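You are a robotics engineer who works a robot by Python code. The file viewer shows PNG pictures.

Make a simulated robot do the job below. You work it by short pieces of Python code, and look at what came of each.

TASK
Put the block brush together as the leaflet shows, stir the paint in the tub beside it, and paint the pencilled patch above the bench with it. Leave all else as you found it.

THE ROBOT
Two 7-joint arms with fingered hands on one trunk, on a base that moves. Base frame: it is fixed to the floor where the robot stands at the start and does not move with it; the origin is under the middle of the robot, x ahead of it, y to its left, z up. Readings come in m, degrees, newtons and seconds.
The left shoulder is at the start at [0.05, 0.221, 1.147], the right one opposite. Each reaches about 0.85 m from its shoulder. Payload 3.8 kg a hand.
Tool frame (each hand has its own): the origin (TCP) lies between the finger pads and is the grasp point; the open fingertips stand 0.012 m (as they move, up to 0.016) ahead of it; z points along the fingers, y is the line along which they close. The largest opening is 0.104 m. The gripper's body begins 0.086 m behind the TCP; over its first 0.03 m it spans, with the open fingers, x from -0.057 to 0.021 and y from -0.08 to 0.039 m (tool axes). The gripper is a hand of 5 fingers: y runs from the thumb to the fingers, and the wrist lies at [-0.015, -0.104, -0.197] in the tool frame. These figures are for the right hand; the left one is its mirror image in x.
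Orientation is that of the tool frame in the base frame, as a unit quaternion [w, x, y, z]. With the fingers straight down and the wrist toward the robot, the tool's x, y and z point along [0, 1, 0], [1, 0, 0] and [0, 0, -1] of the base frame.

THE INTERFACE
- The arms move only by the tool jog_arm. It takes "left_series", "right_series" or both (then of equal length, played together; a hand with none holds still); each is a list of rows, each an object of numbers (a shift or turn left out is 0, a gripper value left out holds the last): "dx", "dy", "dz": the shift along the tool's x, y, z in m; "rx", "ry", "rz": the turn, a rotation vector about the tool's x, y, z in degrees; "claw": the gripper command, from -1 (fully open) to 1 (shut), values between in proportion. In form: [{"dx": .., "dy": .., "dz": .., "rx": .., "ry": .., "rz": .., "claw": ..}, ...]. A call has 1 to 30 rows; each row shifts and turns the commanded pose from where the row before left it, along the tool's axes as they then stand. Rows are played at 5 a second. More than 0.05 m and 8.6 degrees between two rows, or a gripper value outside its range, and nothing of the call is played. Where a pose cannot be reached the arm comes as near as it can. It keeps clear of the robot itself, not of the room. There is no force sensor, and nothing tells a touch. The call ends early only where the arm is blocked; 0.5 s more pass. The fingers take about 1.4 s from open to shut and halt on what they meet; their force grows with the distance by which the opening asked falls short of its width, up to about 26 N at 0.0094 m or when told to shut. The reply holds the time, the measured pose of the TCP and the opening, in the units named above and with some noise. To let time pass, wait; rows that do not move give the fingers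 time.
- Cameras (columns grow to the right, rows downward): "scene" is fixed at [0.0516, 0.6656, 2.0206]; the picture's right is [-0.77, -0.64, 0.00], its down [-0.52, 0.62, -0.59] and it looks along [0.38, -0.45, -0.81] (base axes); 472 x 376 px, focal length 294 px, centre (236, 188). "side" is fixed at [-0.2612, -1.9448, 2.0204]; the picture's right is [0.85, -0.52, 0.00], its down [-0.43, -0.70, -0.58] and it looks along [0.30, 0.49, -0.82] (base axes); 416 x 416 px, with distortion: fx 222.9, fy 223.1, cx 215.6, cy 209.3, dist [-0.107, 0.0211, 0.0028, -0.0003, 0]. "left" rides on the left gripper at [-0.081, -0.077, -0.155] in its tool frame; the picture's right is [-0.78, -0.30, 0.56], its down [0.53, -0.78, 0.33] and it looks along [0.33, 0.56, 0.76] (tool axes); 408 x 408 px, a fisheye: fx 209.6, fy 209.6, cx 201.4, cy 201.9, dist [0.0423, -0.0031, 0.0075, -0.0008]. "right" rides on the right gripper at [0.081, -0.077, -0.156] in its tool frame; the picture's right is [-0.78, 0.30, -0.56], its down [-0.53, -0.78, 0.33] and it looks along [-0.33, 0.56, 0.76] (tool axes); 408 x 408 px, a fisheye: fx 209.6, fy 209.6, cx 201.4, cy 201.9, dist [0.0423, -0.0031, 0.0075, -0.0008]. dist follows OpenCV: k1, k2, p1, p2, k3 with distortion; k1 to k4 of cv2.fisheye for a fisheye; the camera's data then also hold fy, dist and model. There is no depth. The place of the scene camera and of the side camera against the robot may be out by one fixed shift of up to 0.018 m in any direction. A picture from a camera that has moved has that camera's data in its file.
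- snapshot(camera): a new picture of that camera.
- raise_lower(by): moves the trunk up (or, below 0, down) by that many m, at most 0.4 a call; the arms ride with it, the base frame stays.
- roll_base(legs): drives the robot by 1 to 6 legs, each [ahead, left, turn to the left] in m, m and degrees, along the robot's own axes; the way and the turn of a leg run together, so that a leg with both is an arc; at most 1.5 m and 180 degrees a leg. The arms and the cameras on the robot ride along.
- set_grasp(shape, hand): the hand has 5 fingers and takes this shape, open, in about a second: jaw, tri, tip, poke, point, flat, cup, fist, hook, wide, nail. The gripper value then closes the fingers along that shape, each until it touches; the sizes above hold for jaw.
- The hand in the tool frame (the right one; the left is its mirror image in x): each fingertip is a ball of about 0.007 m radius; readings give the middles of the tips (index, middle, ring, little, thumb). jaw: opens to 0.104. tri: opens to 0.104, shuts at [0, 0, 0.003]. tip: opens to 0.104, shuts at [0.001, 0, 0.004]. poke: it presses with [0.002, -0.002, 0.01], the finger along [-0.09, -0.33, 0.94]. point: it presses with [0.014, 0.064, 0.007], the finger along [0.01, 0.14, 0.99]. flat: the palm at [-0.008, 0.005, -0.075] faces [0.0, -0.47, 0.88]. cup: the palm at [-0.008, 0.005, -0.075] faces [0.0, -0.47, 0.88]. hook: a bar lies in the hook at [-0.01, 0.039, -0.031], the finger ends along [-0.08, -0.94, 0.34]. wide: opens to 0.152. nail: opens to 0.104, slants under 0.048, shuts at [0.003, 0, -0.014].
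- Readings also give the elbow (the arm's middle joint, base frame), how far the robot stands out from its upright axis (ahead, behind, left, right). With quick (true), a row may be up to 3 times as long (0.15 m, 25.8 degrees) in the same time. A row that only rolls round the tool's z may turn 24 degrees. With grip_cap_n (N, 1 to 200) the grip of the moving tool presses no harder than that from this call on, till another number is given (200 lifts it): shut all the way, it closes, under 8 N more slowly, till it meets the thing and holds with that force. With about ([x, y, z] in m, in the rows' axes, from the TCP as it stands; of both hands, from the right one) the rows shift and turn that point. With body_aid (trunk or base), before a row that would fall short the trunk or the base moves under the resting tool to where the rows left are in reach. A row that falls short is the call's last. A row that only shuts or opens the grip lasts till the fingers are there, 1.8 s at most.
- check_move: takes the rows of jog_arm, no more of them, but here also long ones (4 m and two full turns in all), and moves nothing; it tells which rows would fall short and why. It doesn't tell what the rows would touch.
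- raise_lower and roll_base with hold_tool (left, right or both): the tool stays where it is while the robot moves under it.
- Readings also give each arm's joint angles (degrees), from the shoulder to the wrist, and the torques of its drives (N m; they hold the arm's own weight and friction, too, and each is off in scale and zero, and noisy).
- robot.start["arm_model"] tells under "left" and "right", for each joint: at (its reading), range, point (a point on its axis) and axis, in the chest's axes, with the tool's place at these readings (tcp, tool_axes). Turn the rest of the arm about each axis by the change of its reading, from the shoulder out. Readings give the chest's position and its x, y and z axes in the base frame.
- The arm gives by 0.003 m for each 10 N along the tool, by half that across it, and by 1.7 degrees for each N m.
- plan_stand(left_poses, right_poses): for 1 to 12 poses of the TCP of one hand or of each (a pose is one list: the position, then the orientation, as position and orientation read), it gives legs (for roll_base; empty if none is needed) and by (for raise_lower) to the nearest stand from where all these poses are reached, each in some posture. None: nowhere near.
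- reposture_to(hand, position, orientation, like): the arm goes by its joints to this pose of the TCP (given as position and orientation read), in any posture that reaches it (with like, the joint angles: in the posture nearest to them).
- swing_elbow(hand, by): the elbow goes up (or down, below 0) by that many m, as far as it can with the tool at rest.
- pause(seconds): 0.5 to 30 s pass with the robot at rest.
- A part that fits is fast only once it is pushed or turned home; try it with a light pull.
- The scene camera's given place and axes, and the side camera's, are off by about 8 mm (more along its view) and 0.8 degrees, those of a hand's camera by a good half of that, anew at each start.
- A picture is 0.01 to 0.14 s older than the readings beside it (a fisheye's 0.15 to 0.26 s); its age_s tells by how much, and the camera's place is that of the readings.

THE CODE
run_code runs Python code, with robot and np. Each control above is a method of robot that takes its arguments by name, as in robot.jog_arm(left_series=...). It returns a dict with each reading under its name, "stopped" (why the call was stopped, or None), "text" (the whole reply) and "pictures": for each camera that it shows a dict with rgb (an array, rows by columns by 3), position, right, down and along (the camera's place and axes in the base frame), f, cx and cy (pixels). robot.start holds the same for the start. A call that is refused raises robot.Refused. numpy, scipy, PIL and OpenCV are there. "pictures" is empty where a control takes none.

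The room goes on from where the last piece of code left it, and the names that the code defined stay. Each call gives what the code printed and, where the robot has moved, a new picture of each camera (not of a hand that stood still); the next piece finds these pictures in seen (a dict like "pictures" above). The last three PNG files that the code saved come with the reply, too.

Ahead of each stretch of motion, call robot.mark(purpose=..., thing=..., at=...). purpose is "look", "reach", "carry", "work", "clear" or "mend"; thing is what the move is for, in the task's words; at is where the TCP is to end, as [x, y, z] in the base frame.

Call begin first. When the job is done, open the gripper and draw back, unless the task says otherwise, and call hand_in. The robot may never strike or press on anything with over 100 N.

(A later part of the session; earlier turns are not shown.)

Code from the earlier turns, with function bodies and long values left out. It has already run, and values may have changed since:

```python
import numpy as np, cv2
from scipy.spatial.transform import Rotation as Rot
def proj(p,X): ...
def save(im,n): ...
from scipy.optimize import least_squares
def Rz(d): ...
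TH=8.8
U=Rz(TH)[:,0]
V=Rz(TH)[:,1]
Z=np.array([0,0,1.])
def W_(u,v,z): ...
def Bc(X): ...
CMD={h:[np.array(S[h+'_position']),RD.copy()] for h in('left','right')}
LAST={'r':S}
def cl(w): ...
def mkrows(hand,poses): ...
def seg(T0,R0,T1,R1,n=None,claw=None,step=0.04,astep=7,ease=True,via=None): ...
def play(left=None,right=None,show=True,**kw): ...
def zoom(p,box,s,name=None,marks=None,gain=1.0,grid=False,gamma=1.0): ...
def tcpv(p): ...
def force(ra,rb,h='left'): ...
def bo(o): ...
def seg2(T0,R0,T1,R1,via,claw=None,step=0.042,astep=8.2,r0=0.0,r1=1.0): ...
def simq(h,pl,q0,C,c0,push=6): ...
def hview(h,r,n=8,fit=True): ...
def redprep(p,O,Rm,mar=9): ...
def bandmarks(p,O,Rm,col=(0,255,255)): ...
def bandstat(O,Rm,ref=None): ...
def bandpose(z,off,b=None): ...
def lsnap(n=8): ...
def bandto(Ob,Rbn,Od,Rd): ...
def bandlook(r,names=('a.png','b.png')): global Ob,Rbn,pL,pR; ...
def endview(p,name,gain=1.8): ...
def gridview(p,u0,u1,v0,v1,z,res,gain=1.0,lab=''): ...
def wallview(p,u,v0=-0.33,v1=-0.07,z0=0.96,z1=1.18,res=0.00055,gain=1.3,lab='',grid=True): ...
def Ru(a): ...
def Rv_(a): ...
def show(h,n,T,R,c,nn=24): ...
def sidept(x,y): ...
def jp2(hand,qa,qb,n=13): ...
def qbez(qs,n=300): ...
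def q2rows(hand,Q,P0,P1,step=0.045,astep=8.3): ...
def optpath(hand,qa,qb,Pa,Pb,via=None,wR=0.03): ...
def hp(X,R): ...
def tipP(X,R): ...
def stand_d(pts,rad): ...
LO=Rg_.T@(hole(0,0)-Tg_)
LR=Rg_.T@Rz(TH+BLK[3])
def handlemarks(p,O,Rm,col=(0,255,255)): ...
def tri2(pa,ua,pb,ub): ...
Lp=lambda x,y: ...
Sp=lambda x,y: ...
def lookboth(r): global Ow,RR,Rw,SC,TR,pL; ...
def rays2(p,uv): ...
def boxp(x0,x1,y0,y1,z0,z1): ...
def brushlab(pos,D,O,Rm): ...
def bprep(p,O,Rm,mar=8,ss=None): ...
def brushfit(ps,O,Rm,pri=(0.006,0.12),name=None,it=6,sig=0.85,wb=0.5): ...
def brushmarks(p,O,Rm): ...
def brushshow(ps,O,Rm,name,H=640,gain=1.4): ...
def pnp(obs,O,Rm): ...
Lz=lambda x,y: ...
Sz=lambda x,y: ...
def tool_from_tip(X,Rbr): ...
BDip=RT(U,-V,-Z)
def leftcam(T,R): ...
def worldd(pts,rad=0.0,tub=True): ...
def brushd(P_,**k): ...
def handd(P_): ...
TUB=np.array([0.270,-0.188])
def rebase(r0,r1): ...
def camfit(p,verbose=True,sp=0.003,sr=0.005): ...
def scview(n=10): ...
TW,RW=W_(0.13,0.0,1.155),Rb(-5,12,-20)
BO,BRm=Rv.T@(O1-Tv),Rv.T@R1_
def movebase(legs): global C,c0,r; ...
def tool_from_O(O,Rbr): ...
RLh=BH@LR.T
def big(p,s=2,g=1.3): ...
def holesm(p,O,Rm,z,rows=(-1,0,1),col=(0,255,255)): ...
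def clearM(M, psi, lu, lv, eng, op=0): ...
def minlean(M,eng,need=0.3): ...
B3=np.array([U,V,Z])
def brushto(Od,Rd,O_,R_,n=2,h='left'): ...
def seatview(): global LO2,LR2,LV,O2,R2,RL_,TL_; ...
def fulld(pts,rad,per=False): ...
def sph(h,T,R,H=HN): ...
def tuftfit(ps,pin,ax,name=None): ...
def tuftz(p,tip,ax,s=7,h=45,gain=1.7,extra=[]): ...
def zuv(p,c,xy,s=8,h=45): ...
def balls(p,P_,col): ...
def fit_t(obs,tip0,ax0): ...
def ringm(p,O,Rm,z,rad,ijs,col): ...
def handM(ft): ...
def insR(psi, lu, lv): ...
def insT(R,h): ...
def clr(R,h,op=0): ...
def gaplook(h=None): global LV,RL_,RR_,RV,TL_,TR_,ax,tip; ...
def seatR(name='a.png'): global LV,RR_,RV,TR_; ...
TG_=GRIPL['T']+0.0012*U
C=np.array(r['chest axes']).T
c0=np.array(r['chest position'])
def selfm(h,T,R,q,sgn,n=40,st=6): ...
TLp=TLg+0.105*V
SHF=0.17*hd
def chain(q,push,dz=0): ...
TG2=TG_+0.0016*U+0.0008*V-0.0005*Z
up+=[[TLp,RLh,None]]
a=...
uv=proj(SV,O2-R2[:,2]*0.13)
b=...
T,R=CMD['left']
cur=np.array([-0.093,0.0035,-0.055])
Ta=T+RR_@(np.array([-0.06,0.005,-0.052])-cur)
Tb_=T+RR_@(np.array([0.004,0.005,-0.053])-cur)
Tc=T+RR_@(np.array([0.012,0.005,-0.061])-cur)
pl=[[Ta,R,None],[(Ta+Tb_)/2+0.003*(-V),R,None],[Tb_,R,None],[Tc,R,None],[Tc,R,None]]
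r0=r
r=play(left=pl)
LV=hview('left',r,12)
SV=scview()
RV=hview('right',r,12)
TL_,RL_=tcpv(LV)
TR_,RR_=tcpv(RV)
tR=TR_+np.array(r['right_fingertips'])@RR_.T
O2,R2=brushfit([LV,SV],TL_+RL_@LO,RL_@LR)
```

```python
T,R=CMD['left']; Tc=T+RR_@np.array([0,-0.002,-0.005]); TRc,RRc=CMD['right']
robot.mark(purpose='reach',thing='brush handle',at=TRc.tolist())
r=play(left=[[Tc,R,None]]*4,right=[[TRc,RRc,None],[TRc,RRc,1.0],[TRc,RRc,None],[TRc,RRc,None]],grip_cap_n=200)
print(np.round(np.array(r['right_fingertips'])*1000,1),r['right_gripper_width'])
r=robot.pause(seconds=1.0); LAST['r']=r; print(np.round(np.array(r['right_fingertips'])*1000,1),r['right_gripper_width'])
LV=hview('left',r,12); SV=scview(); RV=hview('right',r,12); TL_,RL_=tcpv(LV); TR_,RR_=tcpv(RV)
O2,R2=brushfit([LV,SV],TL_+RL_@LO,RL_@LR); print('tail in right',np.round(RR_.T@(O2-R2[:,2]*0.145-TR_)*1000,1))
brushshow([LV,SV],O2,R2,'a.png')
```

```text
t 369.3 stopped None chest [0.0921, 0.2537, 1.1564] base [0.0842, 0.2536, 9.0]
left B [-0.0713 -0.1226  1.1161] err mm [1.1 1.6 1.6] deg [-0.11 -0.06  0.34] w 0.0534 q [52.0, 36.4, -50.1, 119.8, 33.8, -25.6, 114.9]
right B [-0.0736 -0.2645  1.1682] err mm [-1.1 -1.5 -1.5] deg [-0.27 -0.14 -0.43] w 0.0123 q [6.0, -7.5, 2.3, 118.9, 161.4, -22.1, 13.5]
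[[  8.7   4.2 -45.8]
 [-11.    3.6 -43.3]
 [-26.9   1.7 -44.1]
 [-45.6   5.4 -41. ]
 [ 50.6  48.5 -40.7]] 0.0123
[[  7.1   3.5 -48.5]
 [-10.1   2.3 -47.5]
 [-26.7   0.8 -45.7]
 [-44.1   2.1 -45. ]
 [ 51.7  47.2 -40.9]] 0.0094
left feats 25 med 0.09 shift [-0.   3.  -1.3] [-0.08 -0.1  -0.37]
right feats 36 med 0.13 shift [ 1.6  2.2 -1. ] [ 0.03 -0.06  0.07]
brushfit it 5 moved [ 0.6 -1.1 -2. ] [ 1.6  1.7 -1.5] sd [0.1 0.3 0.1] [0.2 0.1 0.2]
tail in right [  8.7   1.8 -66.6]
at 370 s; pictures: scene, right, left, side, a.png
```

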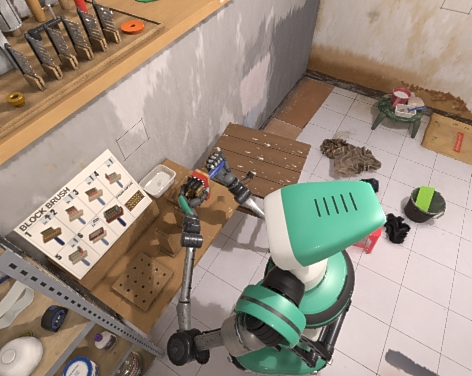

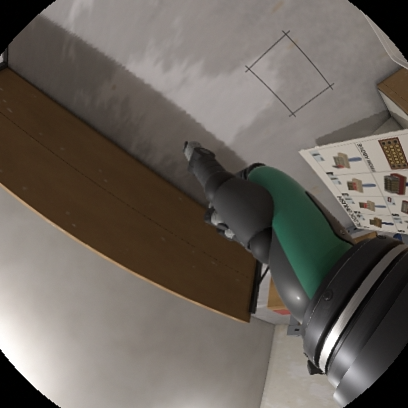

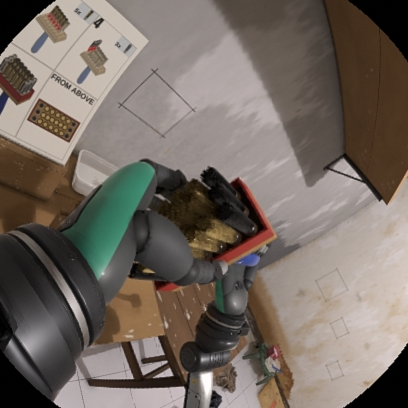

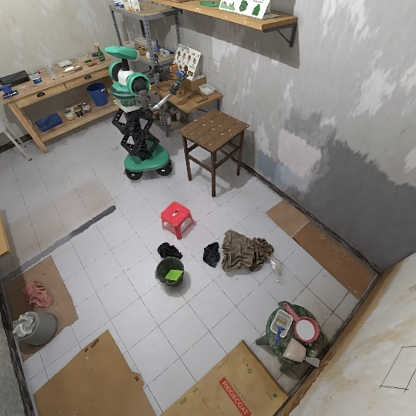

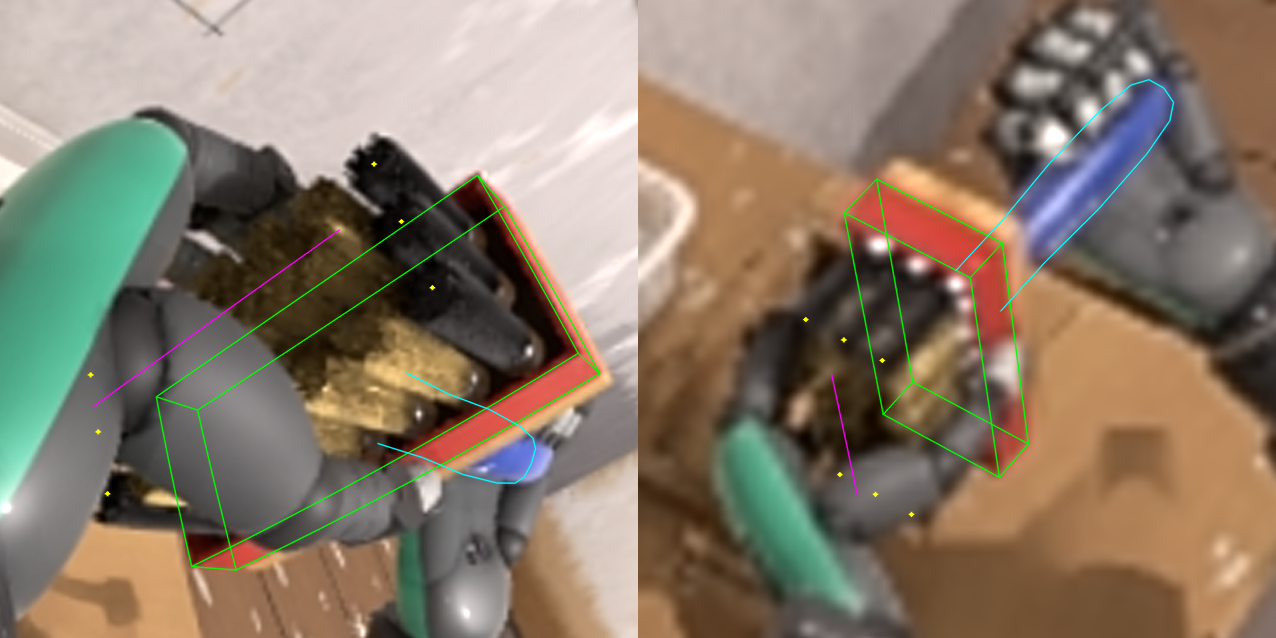

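```python
T,R=CMD['left']; Tn=W_(-0.072,-0.028,1.122)
pl=[[T,R,-1.0]]+seg(T,R,Tn,R,n=4)+[[Tn,R,None]]
robot.mark(purpose='clear',thing='band of the block brush',at=Tn.tolist())
r=play(left=pl); print(np.round(np.array(r['right_fingertips'])*1000,1),r['right_gripper_width'])
LV=hview('left',r,12); SV=scview(); RV=hview('right',r,12); TL_,RL_=tcpv(LV); TR_,RR_=tcpv(RV)
O2,R2=brushfit([LV,SV],TR_+RR_@BO,RR_@BRm,pri=(0.008,0.2),it=10); print(np.round(RR_.T@(O2-TR_)*1000,1),np.round(RR_.T@R2,3),np.round(BRm,3))
brushshow([LV,SV],O2,R2,'a.png')
```

```text
t 373.3 stopped None chest [0.0923, 0.2536, 1.1559] base [0.0842, 0.2536, 9.0]
left B [-0.0733 -0.0291  1.1227] err mm [-1.3 -1.1  0.7] deg [-0.12  0.05  0.23] w 0.103 q [57.3, 58.9, -53.5, 124.1, 52.8, -11.8, 110.4]
[[  7.3   0.9 -49.5]
 [ -9.9  -1.9 -49.6]
 [-26.5  -4.  -49.9]
 [-42.1  -3.8 -49.6]
 [ 51.7  47.2 -40.9]] 0.0062
left feats 33 med 0.1 shift [-1.   4.7 -2.5] [-0.12 -0.13 -0.25]
right feats 36 med 0.11 shift [ 1.   1.9 -0.5] [-0.08 -0.2   0.04]
brushfit it 9 moved [ 1.4 -1.3 -1.3] [-0.4  2.4  0.7] sd [0.2 0.4 0.1] [0.3 0.2 0.3]
[-136.5   -3.4  -72.8] [[-0.056  0.013 -0.998]
 [ 0.98   0.19  -0.052]
 [ 0.189 -0.982 -0.023]] [[-0.043  0.014 -0.999]
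 [ 0.972  0.232 -0.039]
 [ 0.231 -0.973 -0.024]]
at 373 s; pictures: scene, right, left, side, a.png
```

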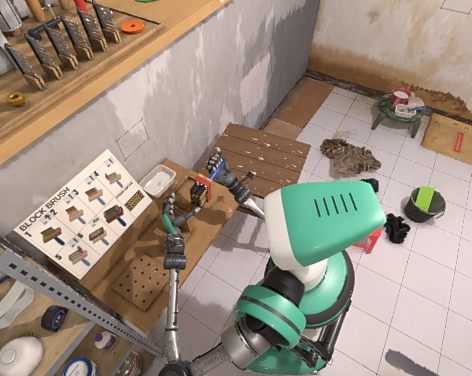

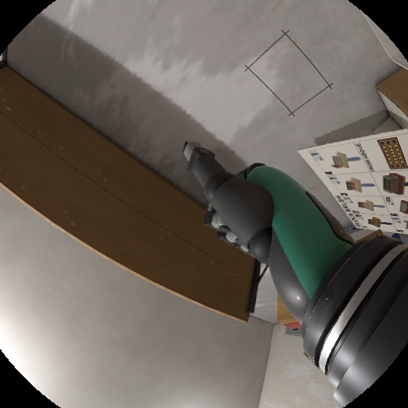

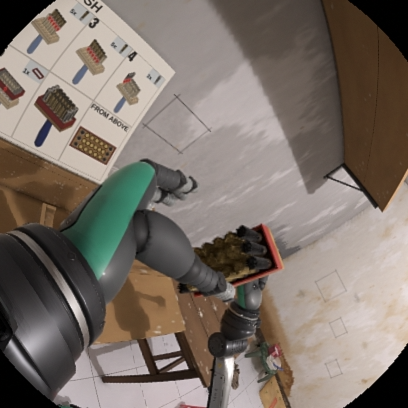

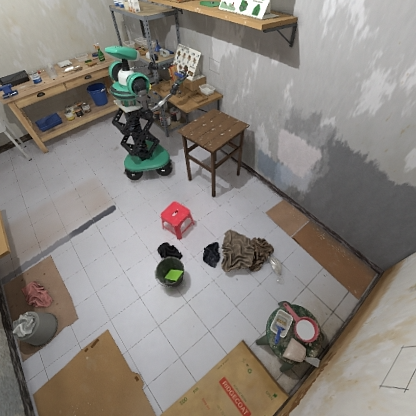

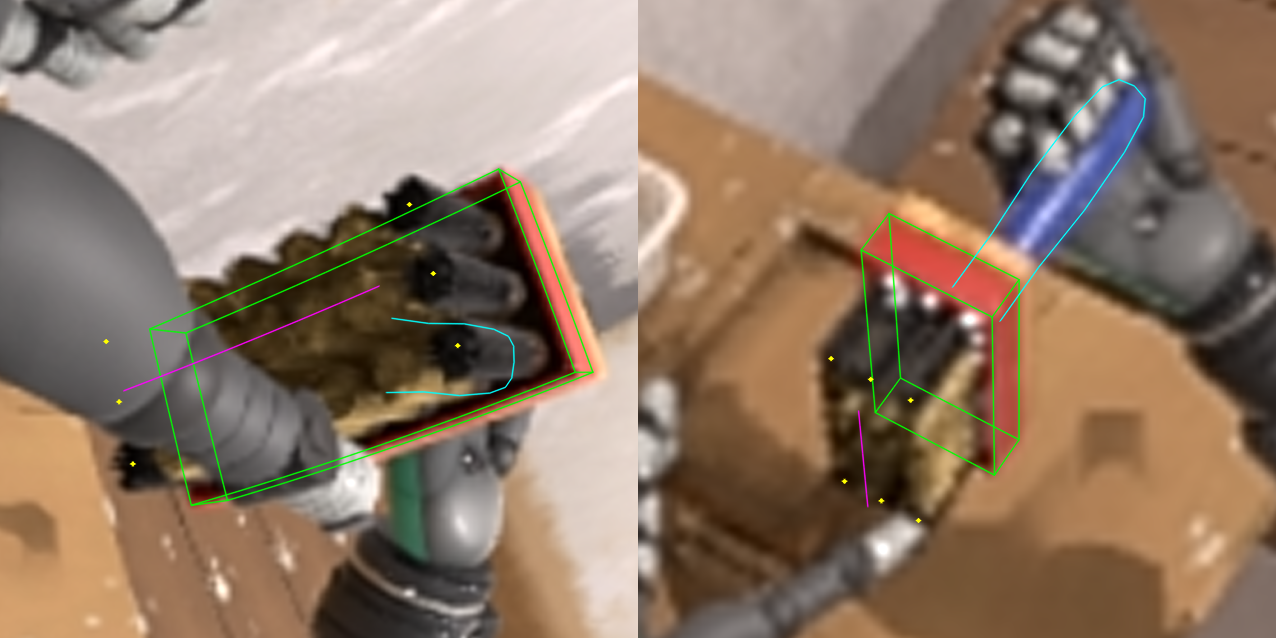

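```python
BO=RR_.T@(O2-TR_); BRm=RR_.T@R2
TRc,RRc=CMD['right']; M=tool_from_O(W_(0.0,-0.195,0.975),BDip)
pR=seg(TRc,RRc,M[0],M[1],astep=7.5); pR+=[[M[0],M[1],None]]
T,R=CMD['left']; TWb=TW-SHF; pL=seg(T,R,TWb,RW,astep=7.5,via=[T+0.03*V+0.01*Z])
print(len(pR),len(pL)); print([np.round(q).astype(int).tolist() for q,e,m in simq('left',pL,r['left_joint angles'],C,c0,push=1)][::2])
print([brushd(P_) for P_ in pR][::2]); print(robot.check_move(left_series=mkrows('left',pL+[pL[-1]]*(len(pR)-len(pL))),right_series=mkrows('right',pR))['text'][:200])
robot.mark(purpose='carry',thing='block brush toward the paint tub',at=M[0].tolist())
r=play(left=pL,right=pR); print(r['right_gripper_width'])
LV=hview('left',r,12); SV=scview(); RV=hview('right',r,12); TL_,RL_=tcpv(LV); TR_,RR_=tcpv(RV)
O2,R2=brushfit([LV,SV],TR_+RR_@BO,RR_@BRm,pri=(0.008,0.2),it=10); print(np.round(RR_.T@(O2-TR_)*1000,1),np.round(RR_.T@R2,3))
brushshow([LV,SV],O2,R2,'a.png'); save(np.hstack([big(LV),big(RV)]),'b.png')
```

```text
15 11
[[65, 61, -59, 124, 58, -13, 106], [76, 63, -64, 124, 66, -23, 98], [85, 61, -65, 123, 70, -38, 90], [94, 56, -66, 120, 70, -54, 84], [101, 49, -69, 116, 68, -67, 79], [106, 44, -72, 113, 66, -75, 75]]
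[(0.08, 'stand'), (0.045, 'stand'), (0.037, 'stand'), (0.028, 'stand'), (0.022, 'stand'), (0.041, 'stand'), (0.06, 'stand'), (0.063, 'stand')]
every row is in reach
left fingertips at the last pose, as now bent (base frame): [[0.656, 0.372, 1.166], [0.657, 0.388, 1.159], [0.655, 0.404, 1.157], [0.647, 0.425, 1.169], [0.542, 0.361, 1.142]]
ri
t 376.5 stopped None chest [0.0931, 0.2541, 1.1594] base [0.0842, 0.2536, 9.0]
left B [-0.0407 -0.0003  1.156 ] err mm [-0.7  0.3  1. ] deg [-0.33 -0.11  0.18] w 0.103 q [104.3, 43.7, -70.1, 113.1, 65.5, -75.4, 75.1]
right B [ 0.0123 -0.1258  1.1118] err mm [ 2.9  0.1 -1.3] deg [ 0.33 -0.09  0.06] w 0.0041 q [67.7, 64.4, -66.6, 111.4, 124.5, 3.5, 40.9]
0.0041
left feats 62 med 0.08 shift [ 0.3  1.4 -2.3] [ 0.03 -0.05 -0.18]
right feats 31 med 0.14 shift [-0.6  2.3 -0.9] [ 0.2  -0.13  0.02]
brushfit it 9 moved [-2.6  2.6 -4.6] [2.7 1.  6.3] sd [0.4 0.4 0.9] [0.4 0.4 0.2]
[-141.    -6.3  -70.5] [[-0.064 -0.043 -0.997]
 [ 0.953  0.294 -0.074]
 [ 0.296 -0.955  0.022]]
at 377 s; pictures: scene, right, left, side, a.png, b.png
```

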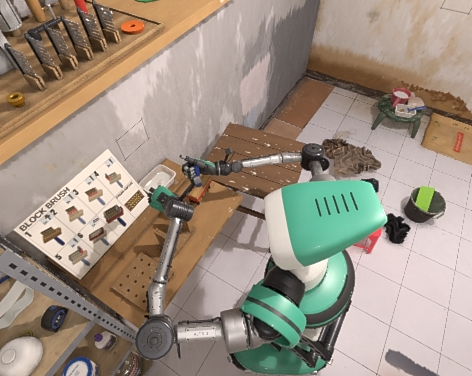

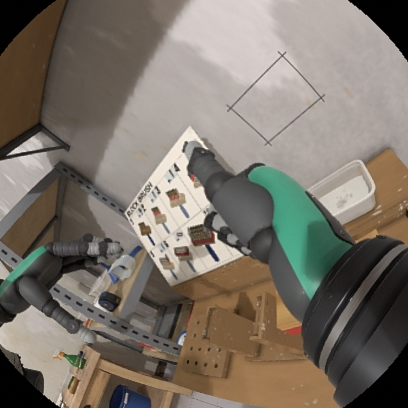

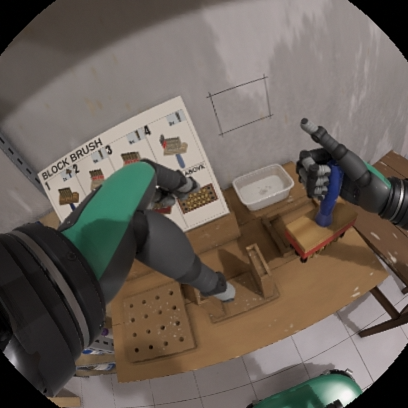

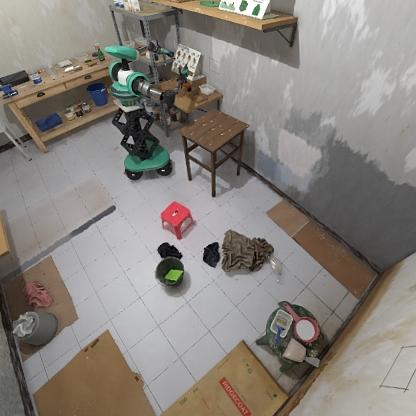

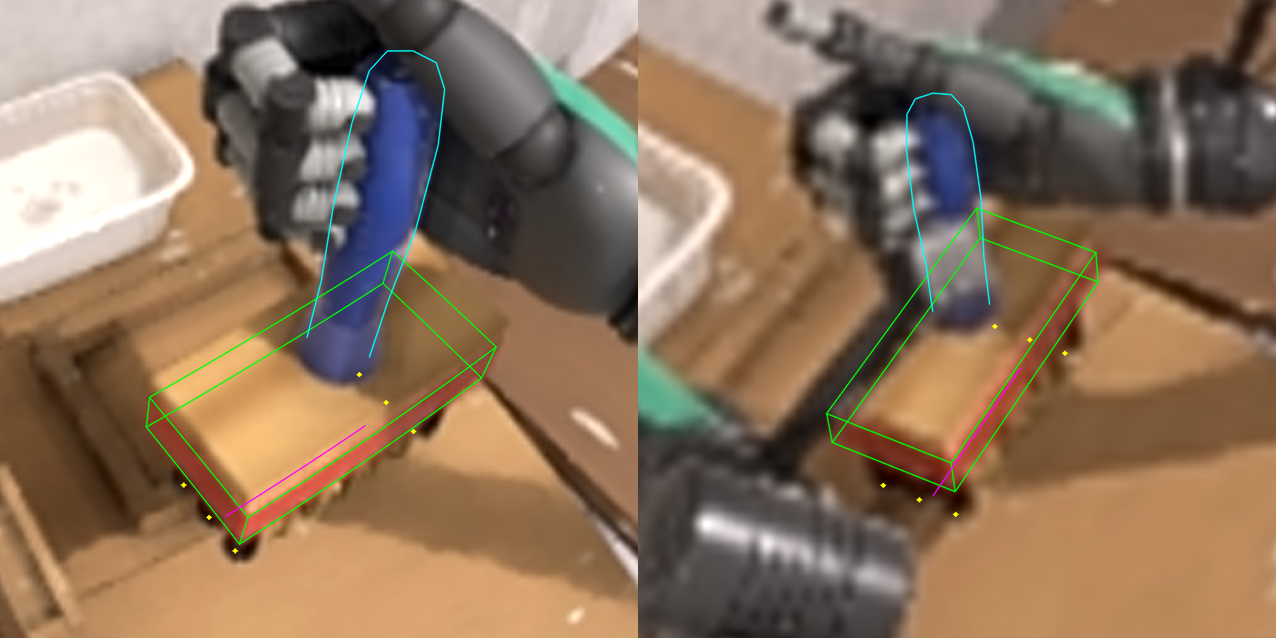

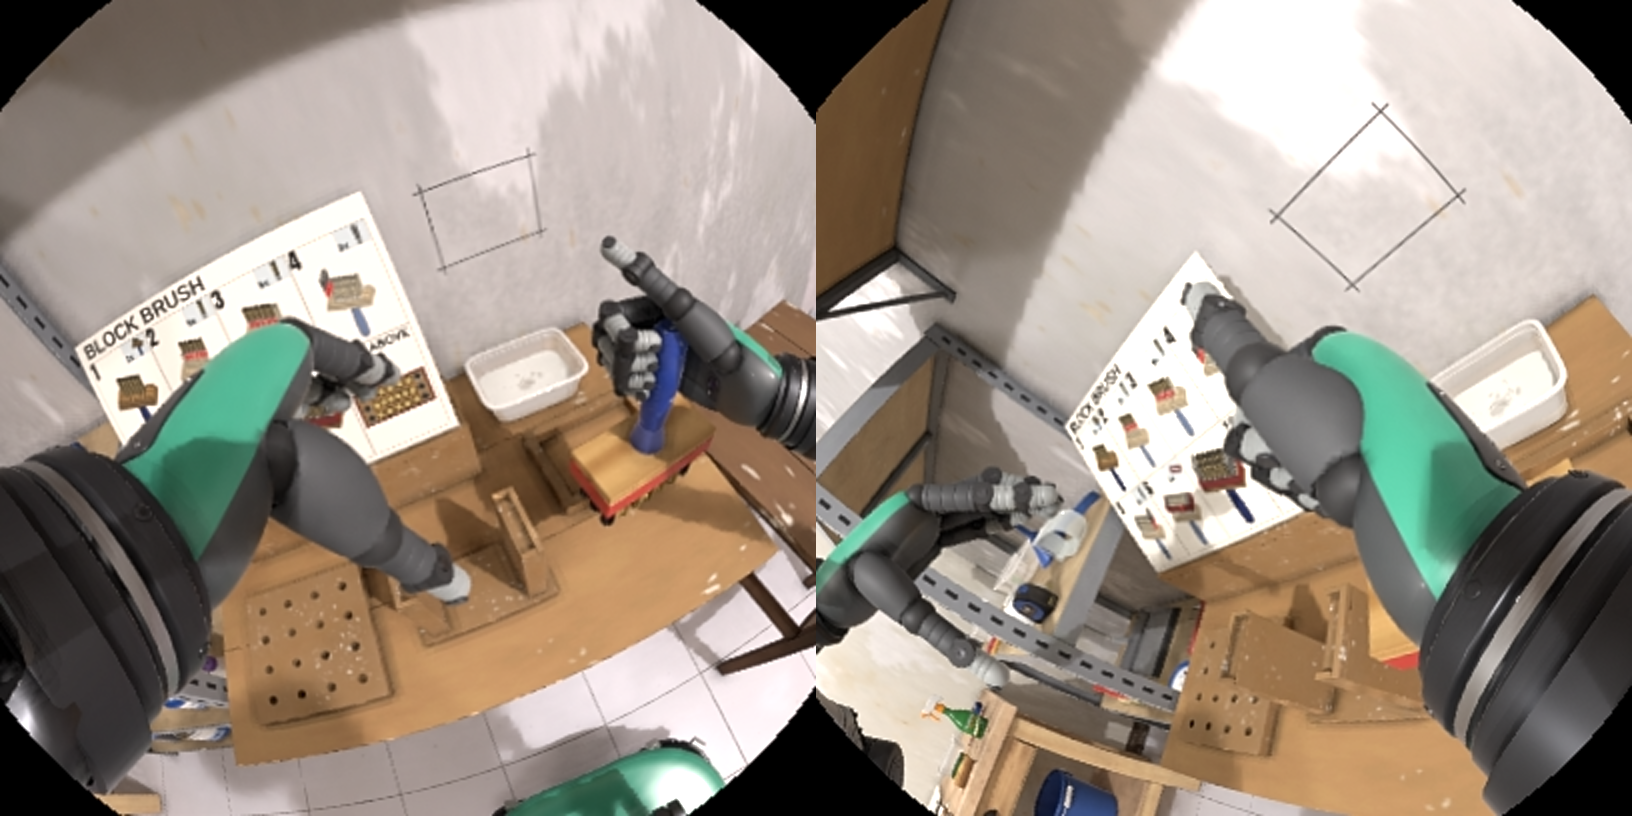

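```python
LV=hview('left',r,24)
uv=proj(LV,O2+R2[:,2]*0.03)
mk_=[(proj(LV,O2+np.array([(-0.018,0.0165*j,0.05) for j in range(-3,4)])@R2.T),(0,255,255))]
a=zoom(LV,(uv[0]-42,uv[1]-30,uv[0]+42,uv[1]+34),10,None,gain=1.9,marks=mk_); b=zoom(LV,(uv[0]-42,uv[1]-30,uv[0]+42,uv[1]+34),10,None,gain=1.9)
save(np.hstack([a,b]),'a.png'); save(big(SV,3,1.1)[300:1000,150:1000],'b.png')
```

```text
left feats 62 med 0.08 shift [ 0.3  1.4 -2.3] [ 0.03 -0.05 -0.18]
at 377 s; pictures: a.png, b.png
```

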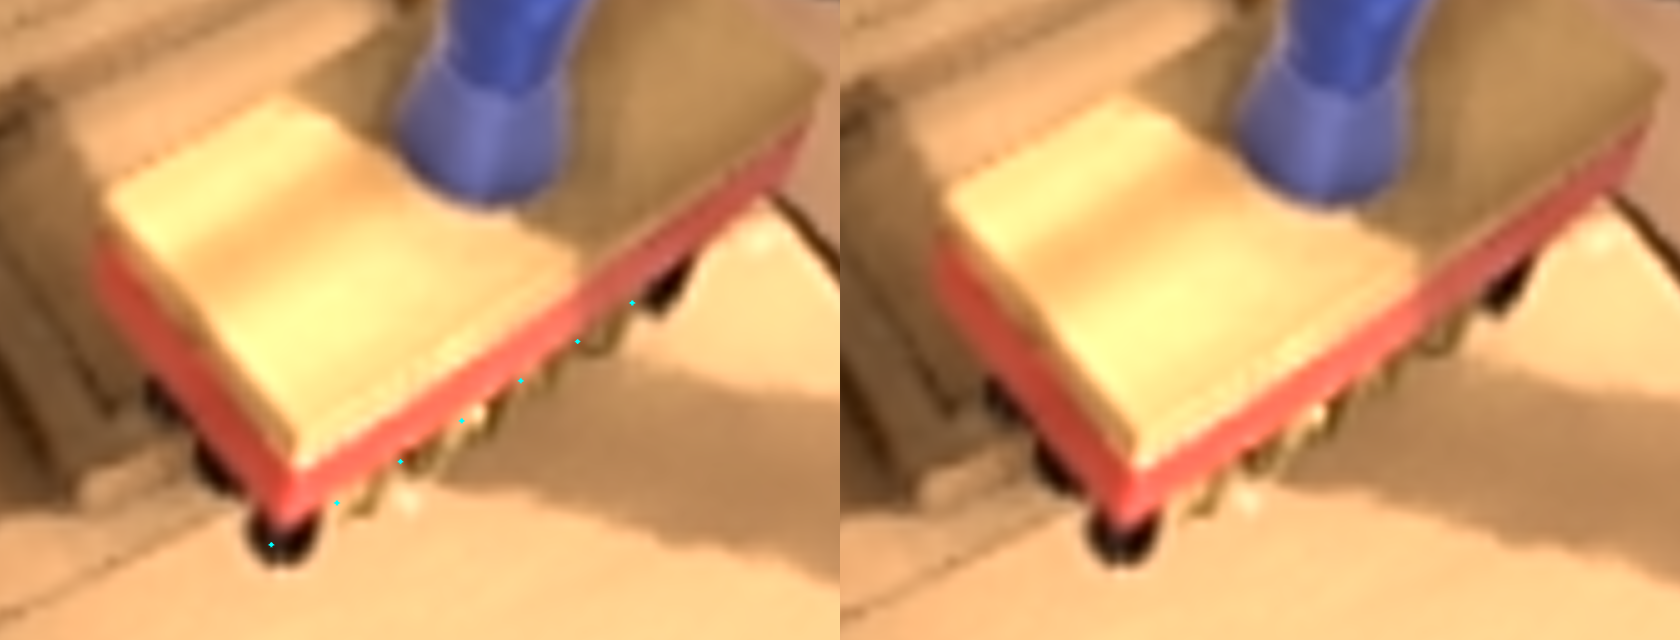

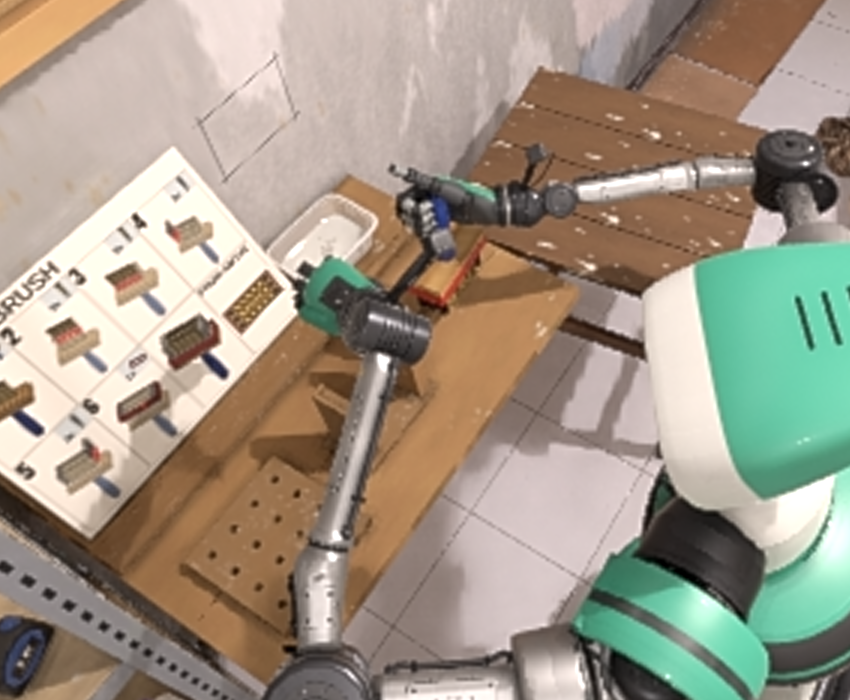

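```python
robot.mark(purpose='carry',thing='block brush to the paint tub',at=(CMD['right'][0]+SHF).tolist())
movebase([[0.17,0,0]]); r=LAST['r']; print(r['right_gripper_width'])
LV=hview('left',r,16); SV=scview(); RV=hview('right',r,12); TL_,RL_=tcpv(LV); TR_,RR_=tcpv(RV)
O2=TR_+RR_@BO; R2=RR_@BRm
save(np.hstack([big(LV),big(RV)]),'b.png')
uvL=proj(LV,O2); a=zoom(LV,(uvL[0]-50,uvL[1]-75,uvL[0]+50,uvL[1]+35),8,None,gain=1.6); print(uvL)
uvS=proj(SV,O2); b=zoom(SV,(uvS[0]-30,uvS[1]-40,uvS[0]+30,uvS[1]+26),13.33,None,gain=1.1); print(uvS)
save(np.hstack([a[:876],b[:876]]),'a.png')
```

```text
None [0.2523, 0.2809, 9.0]
t 379.0 stopped None chest [0.2632, 0.2799, 1.1583] base [0.2523, 0.2809, 9.0]
left B [ 0.1325 -0.0014  1.1541] err mm [-0.7  0.3  1. ] deg [-0.07 -0.18  0.14] w 0.103 q [104.3, 43.8, -70.3, 113.3, 65.1, -75.4, 75.1]
right B [ 0.1826 -0.1259  1.1111] err mm [ 2.9  0.1 -1.3] deg [ 0.22  0.03 -0.17] w 0.0041 q [67.7, 64.5, -66.6, 111.6, 124.6, 3.5, 40.8]
0.0041
left feats 25 med 0.17 shift [-3.3  2.3 -0.6] [-0.03 -0.14 -0.21]
right feats 37 med 0.14 shift [-2.1  1.8  1. ] [-0.15 -0.07 -0.04]
[322.7297 224.7876]
[168.5835 170.9655]
at 379 s; pictures: scene, right, left, side, b.png, a.png
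```

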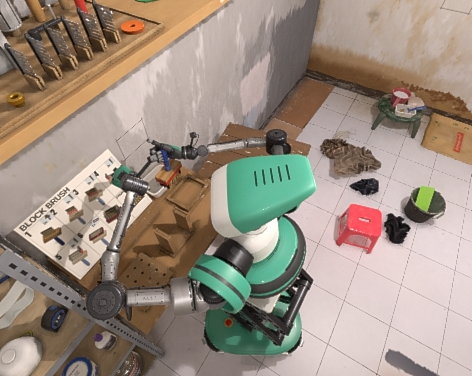

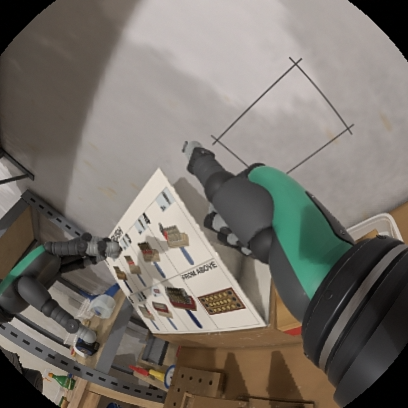

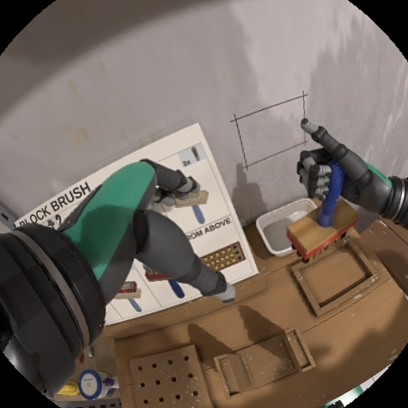

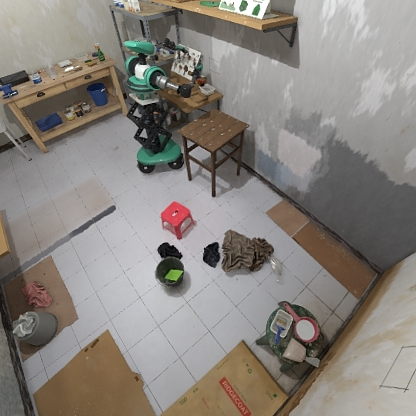

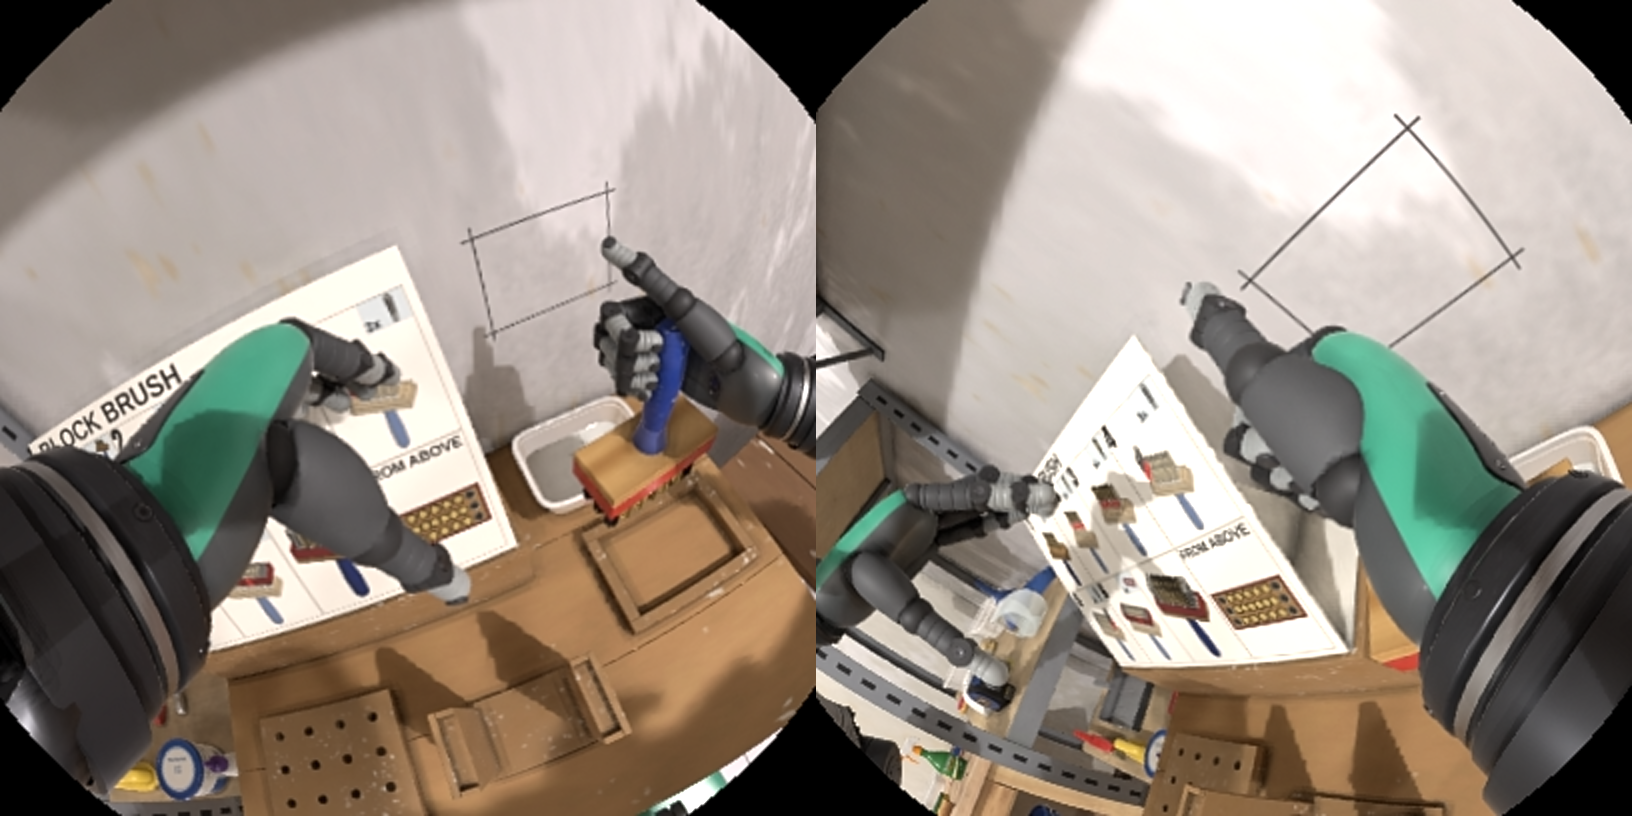

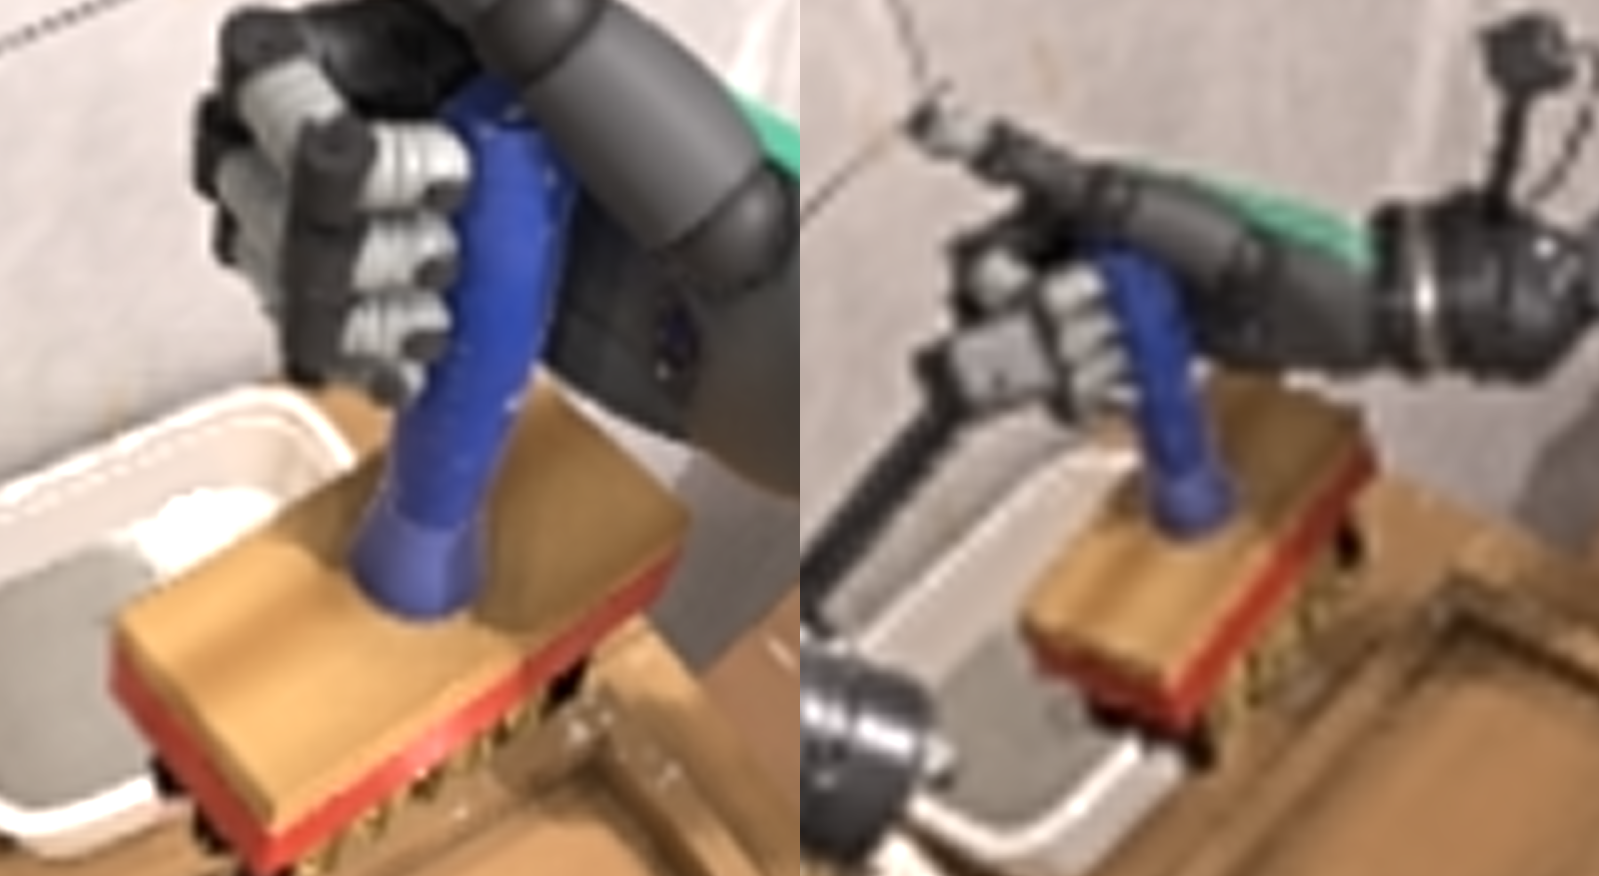

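```python
fl=lambda x,y: uvL-[50,75]+(np.array([x,y])+0.5)/8-0.5
fs=lambda x,y: uvS-[30,40]+(np.array([x,y])+0.5)/13.33-0.5
def pnp2(obs,O,Rm,hb=(0.0275,0.061),wprior=0.0015):
    def f(x):
        R_=Rot.from_rotvec(x[3:6]).as_matrix()@Rm; out=[]
        for p,X,uv,w in obs:
            X=np.array([X[1]*(hb[0]+x[6]),X[2]*(hb[1]+x[7]),-0.024]) if isinstance(X[0],str) else np.array(X)
            out.append((proj(p,O+x[:3]+R_@X)-uv)*w)
        return np.concatenate(out+[x[:3]/0.02,x[3:6]/0.3,x[6:]/wprior*0.5])
    s=least_squares(f,np.zeros(8),x_scale=[1e-3]*3+[0.02]*3+[1e-3]*2); print('res',np.round(s.fun[:-8],1),'half',np.round((np.array(hb)+s.x[6:])*1000,1))
    return O+s.x[:3],Rot.from_rotvec(s.x[3:6]).as_matrix()@Rm
obs=[(LV,('c',1,-1),fl(116,612),1),(LV,('c',-1,-1),fl(271,822),1),(LV,('c',-1,1),fl(690,518),1),(LV,('c',1,1),fl(535,368),0.5),(LV,(-0.018,0.0495,0.05),fl(558,692),0.7),(LV,(0.018,-0.0495,0.05),fl(178,778),0.4),(LV,(0,0,-0.145),fl(515,125),0.3),
     (SV,('c',1,-1),fs(222,604),0.7),(SV,('c',-1,-1),fs(370,672),0.7),(SV,('c',-1,1),fs(562,412),0.7),(SV,(-0.018,-0.0495,0.05),fs(395,756),0.7),(SV,(-0.018,0.0495,0.05),fs(548,550),0.7),(SV,(0,0,-0.145),fs(330,270),0.4)]
O3,R3=pnp2(obs,O2,R2); print(Bc(O3),np.round(B3@R3,3)); print(np.round(RR_.T@(O3-TR_)*1000,1),np.round(RR_.T@R3,3))
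O4,R4=brushfit([LV,SV],O3,R3,pri=(0.004,0.05)); print(Bc(O4),np.round(B3@R4,3))
def tubm(p):
    out=[]
    for z,a,b,col in((0.857,0.0585,0.083,(0,255,0)),(0.820,0.0495,0.0695,(0,255,255))):
        t=np.linspace(0,1,10)[:,None]; cs=np.array([[-a,-b],[-a,b],[a,b],[a,-b],[-a,-b]]); P_=np.vstack([c1*(1-t)+c2*t for c1,c2 in zip(cs[:-1],cs[1:])])
        out.append((proj(p,W_(*TUB,z)+np.c_[P_,np.zeros(len(P_))]@Rz(TH-1.3).T),col,'line'))
    return out
a=zoom(LV,(245,140,375,275),6,None,gain=1.5,marks=brushmarks(LV,O3,R3)+tubm(LV)); b=zoom(SV,(135,135,195,200),12.46,None,gain=1.1,marks=brushmarks(SV,O3,R3)+tubm(SV))
save(np.hstack([a[:806],b[:806]]),'a.png')
```

```text
res [-0.   0.6  0.2 -0.9  0.7  0.3 -0.5 -0.5 -0.1 -0.4 -0.4  0.2 -0.1  0.7 -0.2  0.2 -0.5 -0.2  0.   0.1  0.   0.3  0.2  0.5 -0.2 -0.1] half [28.1 61.1]
[ 0.1627 -0.1848  0.9807] [[ 0.996  0.088  0.019]
 [ 0.088 -0.996 -0.004]
 [ 0.019  0.006 -1.   ]]
[-129.2  -13.   -66.1] [[-0.039  0.016 -0.999]
 [ 0.96   0.277 -0.033]
 [ 0.276 -0.961 -0.026]]
brushfit it 5 moved [ 4.7 -3.2 -4.7] [1.4 0.8 1.6] sd [0.4 0.3 0.9] [0.4 0.4 0.2]
[ 0.1669 -0.1887  0.976 ] [[ 0.993  0.116  0.01 ]
 [ 0.116 -0.993  0.023]
 [ 0.013 -0.022 -1.   ]]
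at 379 s; pictures: a.png
```

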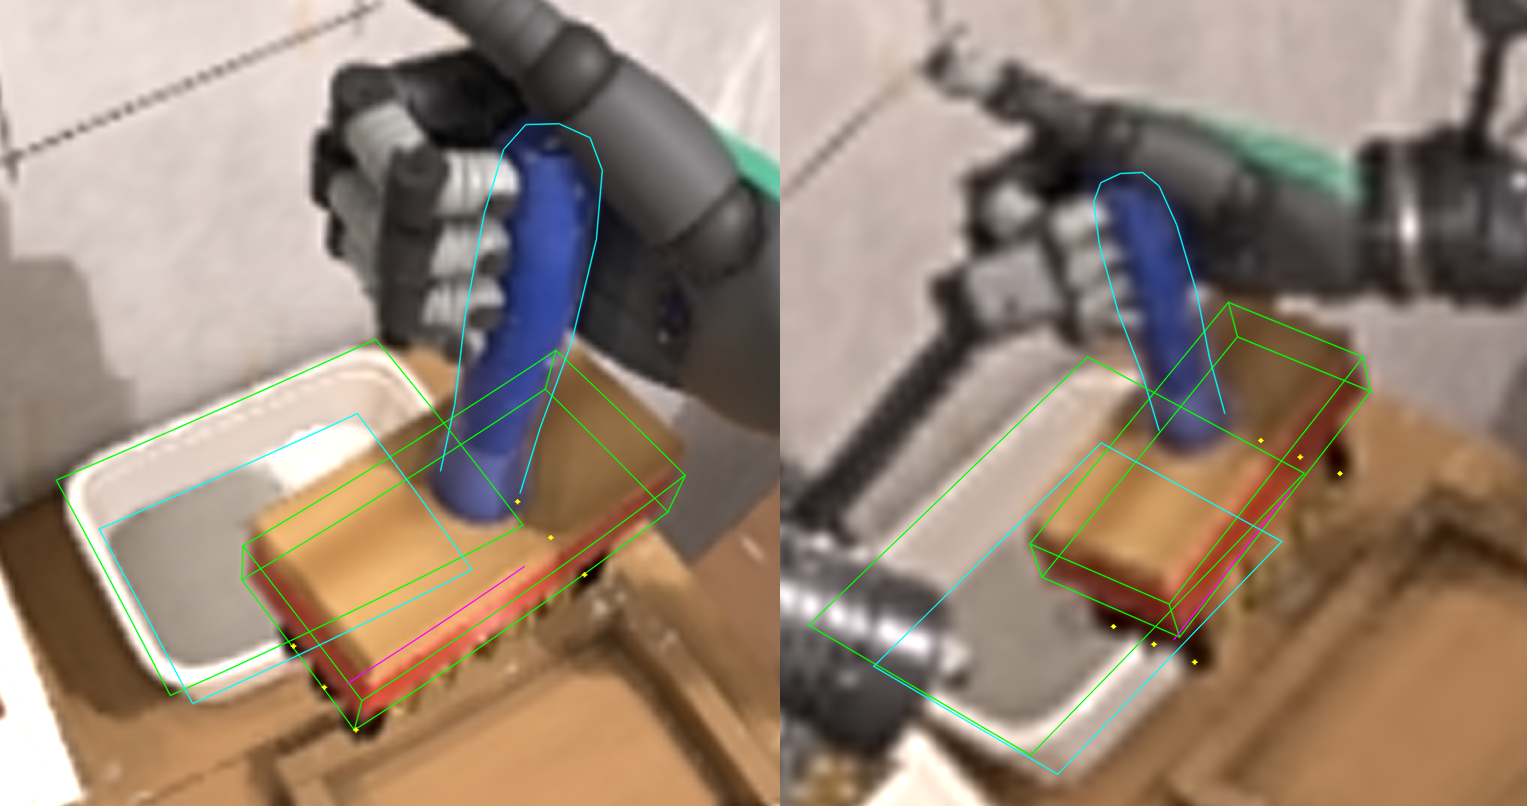

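```python
RV=hview('right',r,24); TR_,RR_=tcpv(RV)
def blockm(p,O,Rm,col):
    t=np.linspace(0,1,10)[:,None]; a,b=0.028,0.061; cs=np.array([[-a,-b],[-a,b],[a,b],[a,-b],[-a,-b]]); P_=np.vstack([c1*(1-t)+c2*t for c1,c2 in zip(cs[:-1],cs[1:])])
    return [(proj(p,O+np.c_[P_,np.full(len(P_),-0.024)]@Rm.T),col,'line')]+bandmarks(p,O-0.0107*Rm[:,2],Rm,col)
a=zoom(RV,(262,280,322,345),12,None,gain=1.4,marks=blockm(RV,O3,R3,(0,255,0))); b=zoom(RV,(262,280,322,345),12,None,gain=1.4,marks=blockm(RV,TR_+RR_@BO,R3,(0,255,255))); c=zoom(RV,(262,280,322,345),12,None,gain=1.4)
save(np.hstack([a,b,c]),'a.png')
uv=proj(RV,O3+R3@[0.028,0.061,-0.024]); print(uv)
save(np.hstack([zoom(RV,(365,205,408,255),14,None,gain=1.2,marks=blockm(RV,O3,R3,(0,255,0))),zoom(RV,(365,205,408,255),14,None,gain=1.2,marks=blockm(RV,TR_+RR_@BO,R3,(0,255,255)))]),'b.png')
```

```text
right feats 37 med 0.14 shift [-2.1  1.8  1. ] [-0.15 -0.07 -0.04]
[366.5552 233.3812]
at 379 s; pictures: b.png
```

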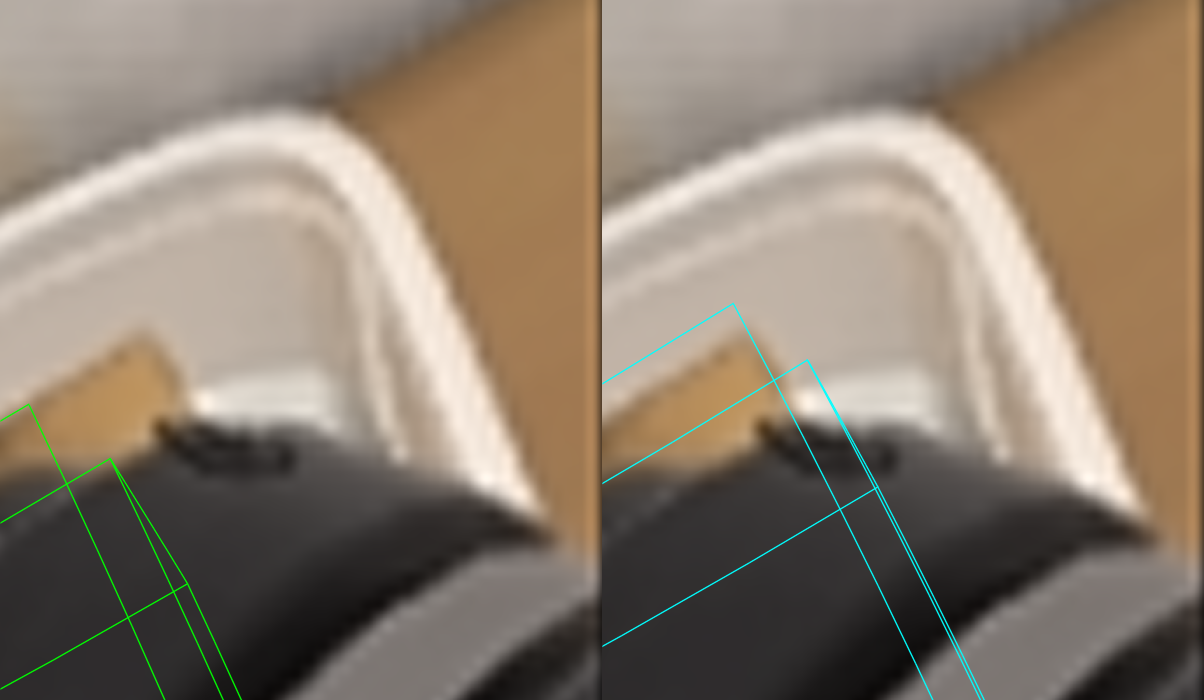

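```python
b=zoom(RV,(262,280,322,345),12,None,gain=1.4,marks=blockm(RV,TR_+RR_@BO,R3,(0,255,255))); c=zoom(RV,(262,280,322,345),12,None,gain=1.4)
save(np.hstack([b,c]),'c.png')
```

```text
at 379 s; pictures: c.png
```

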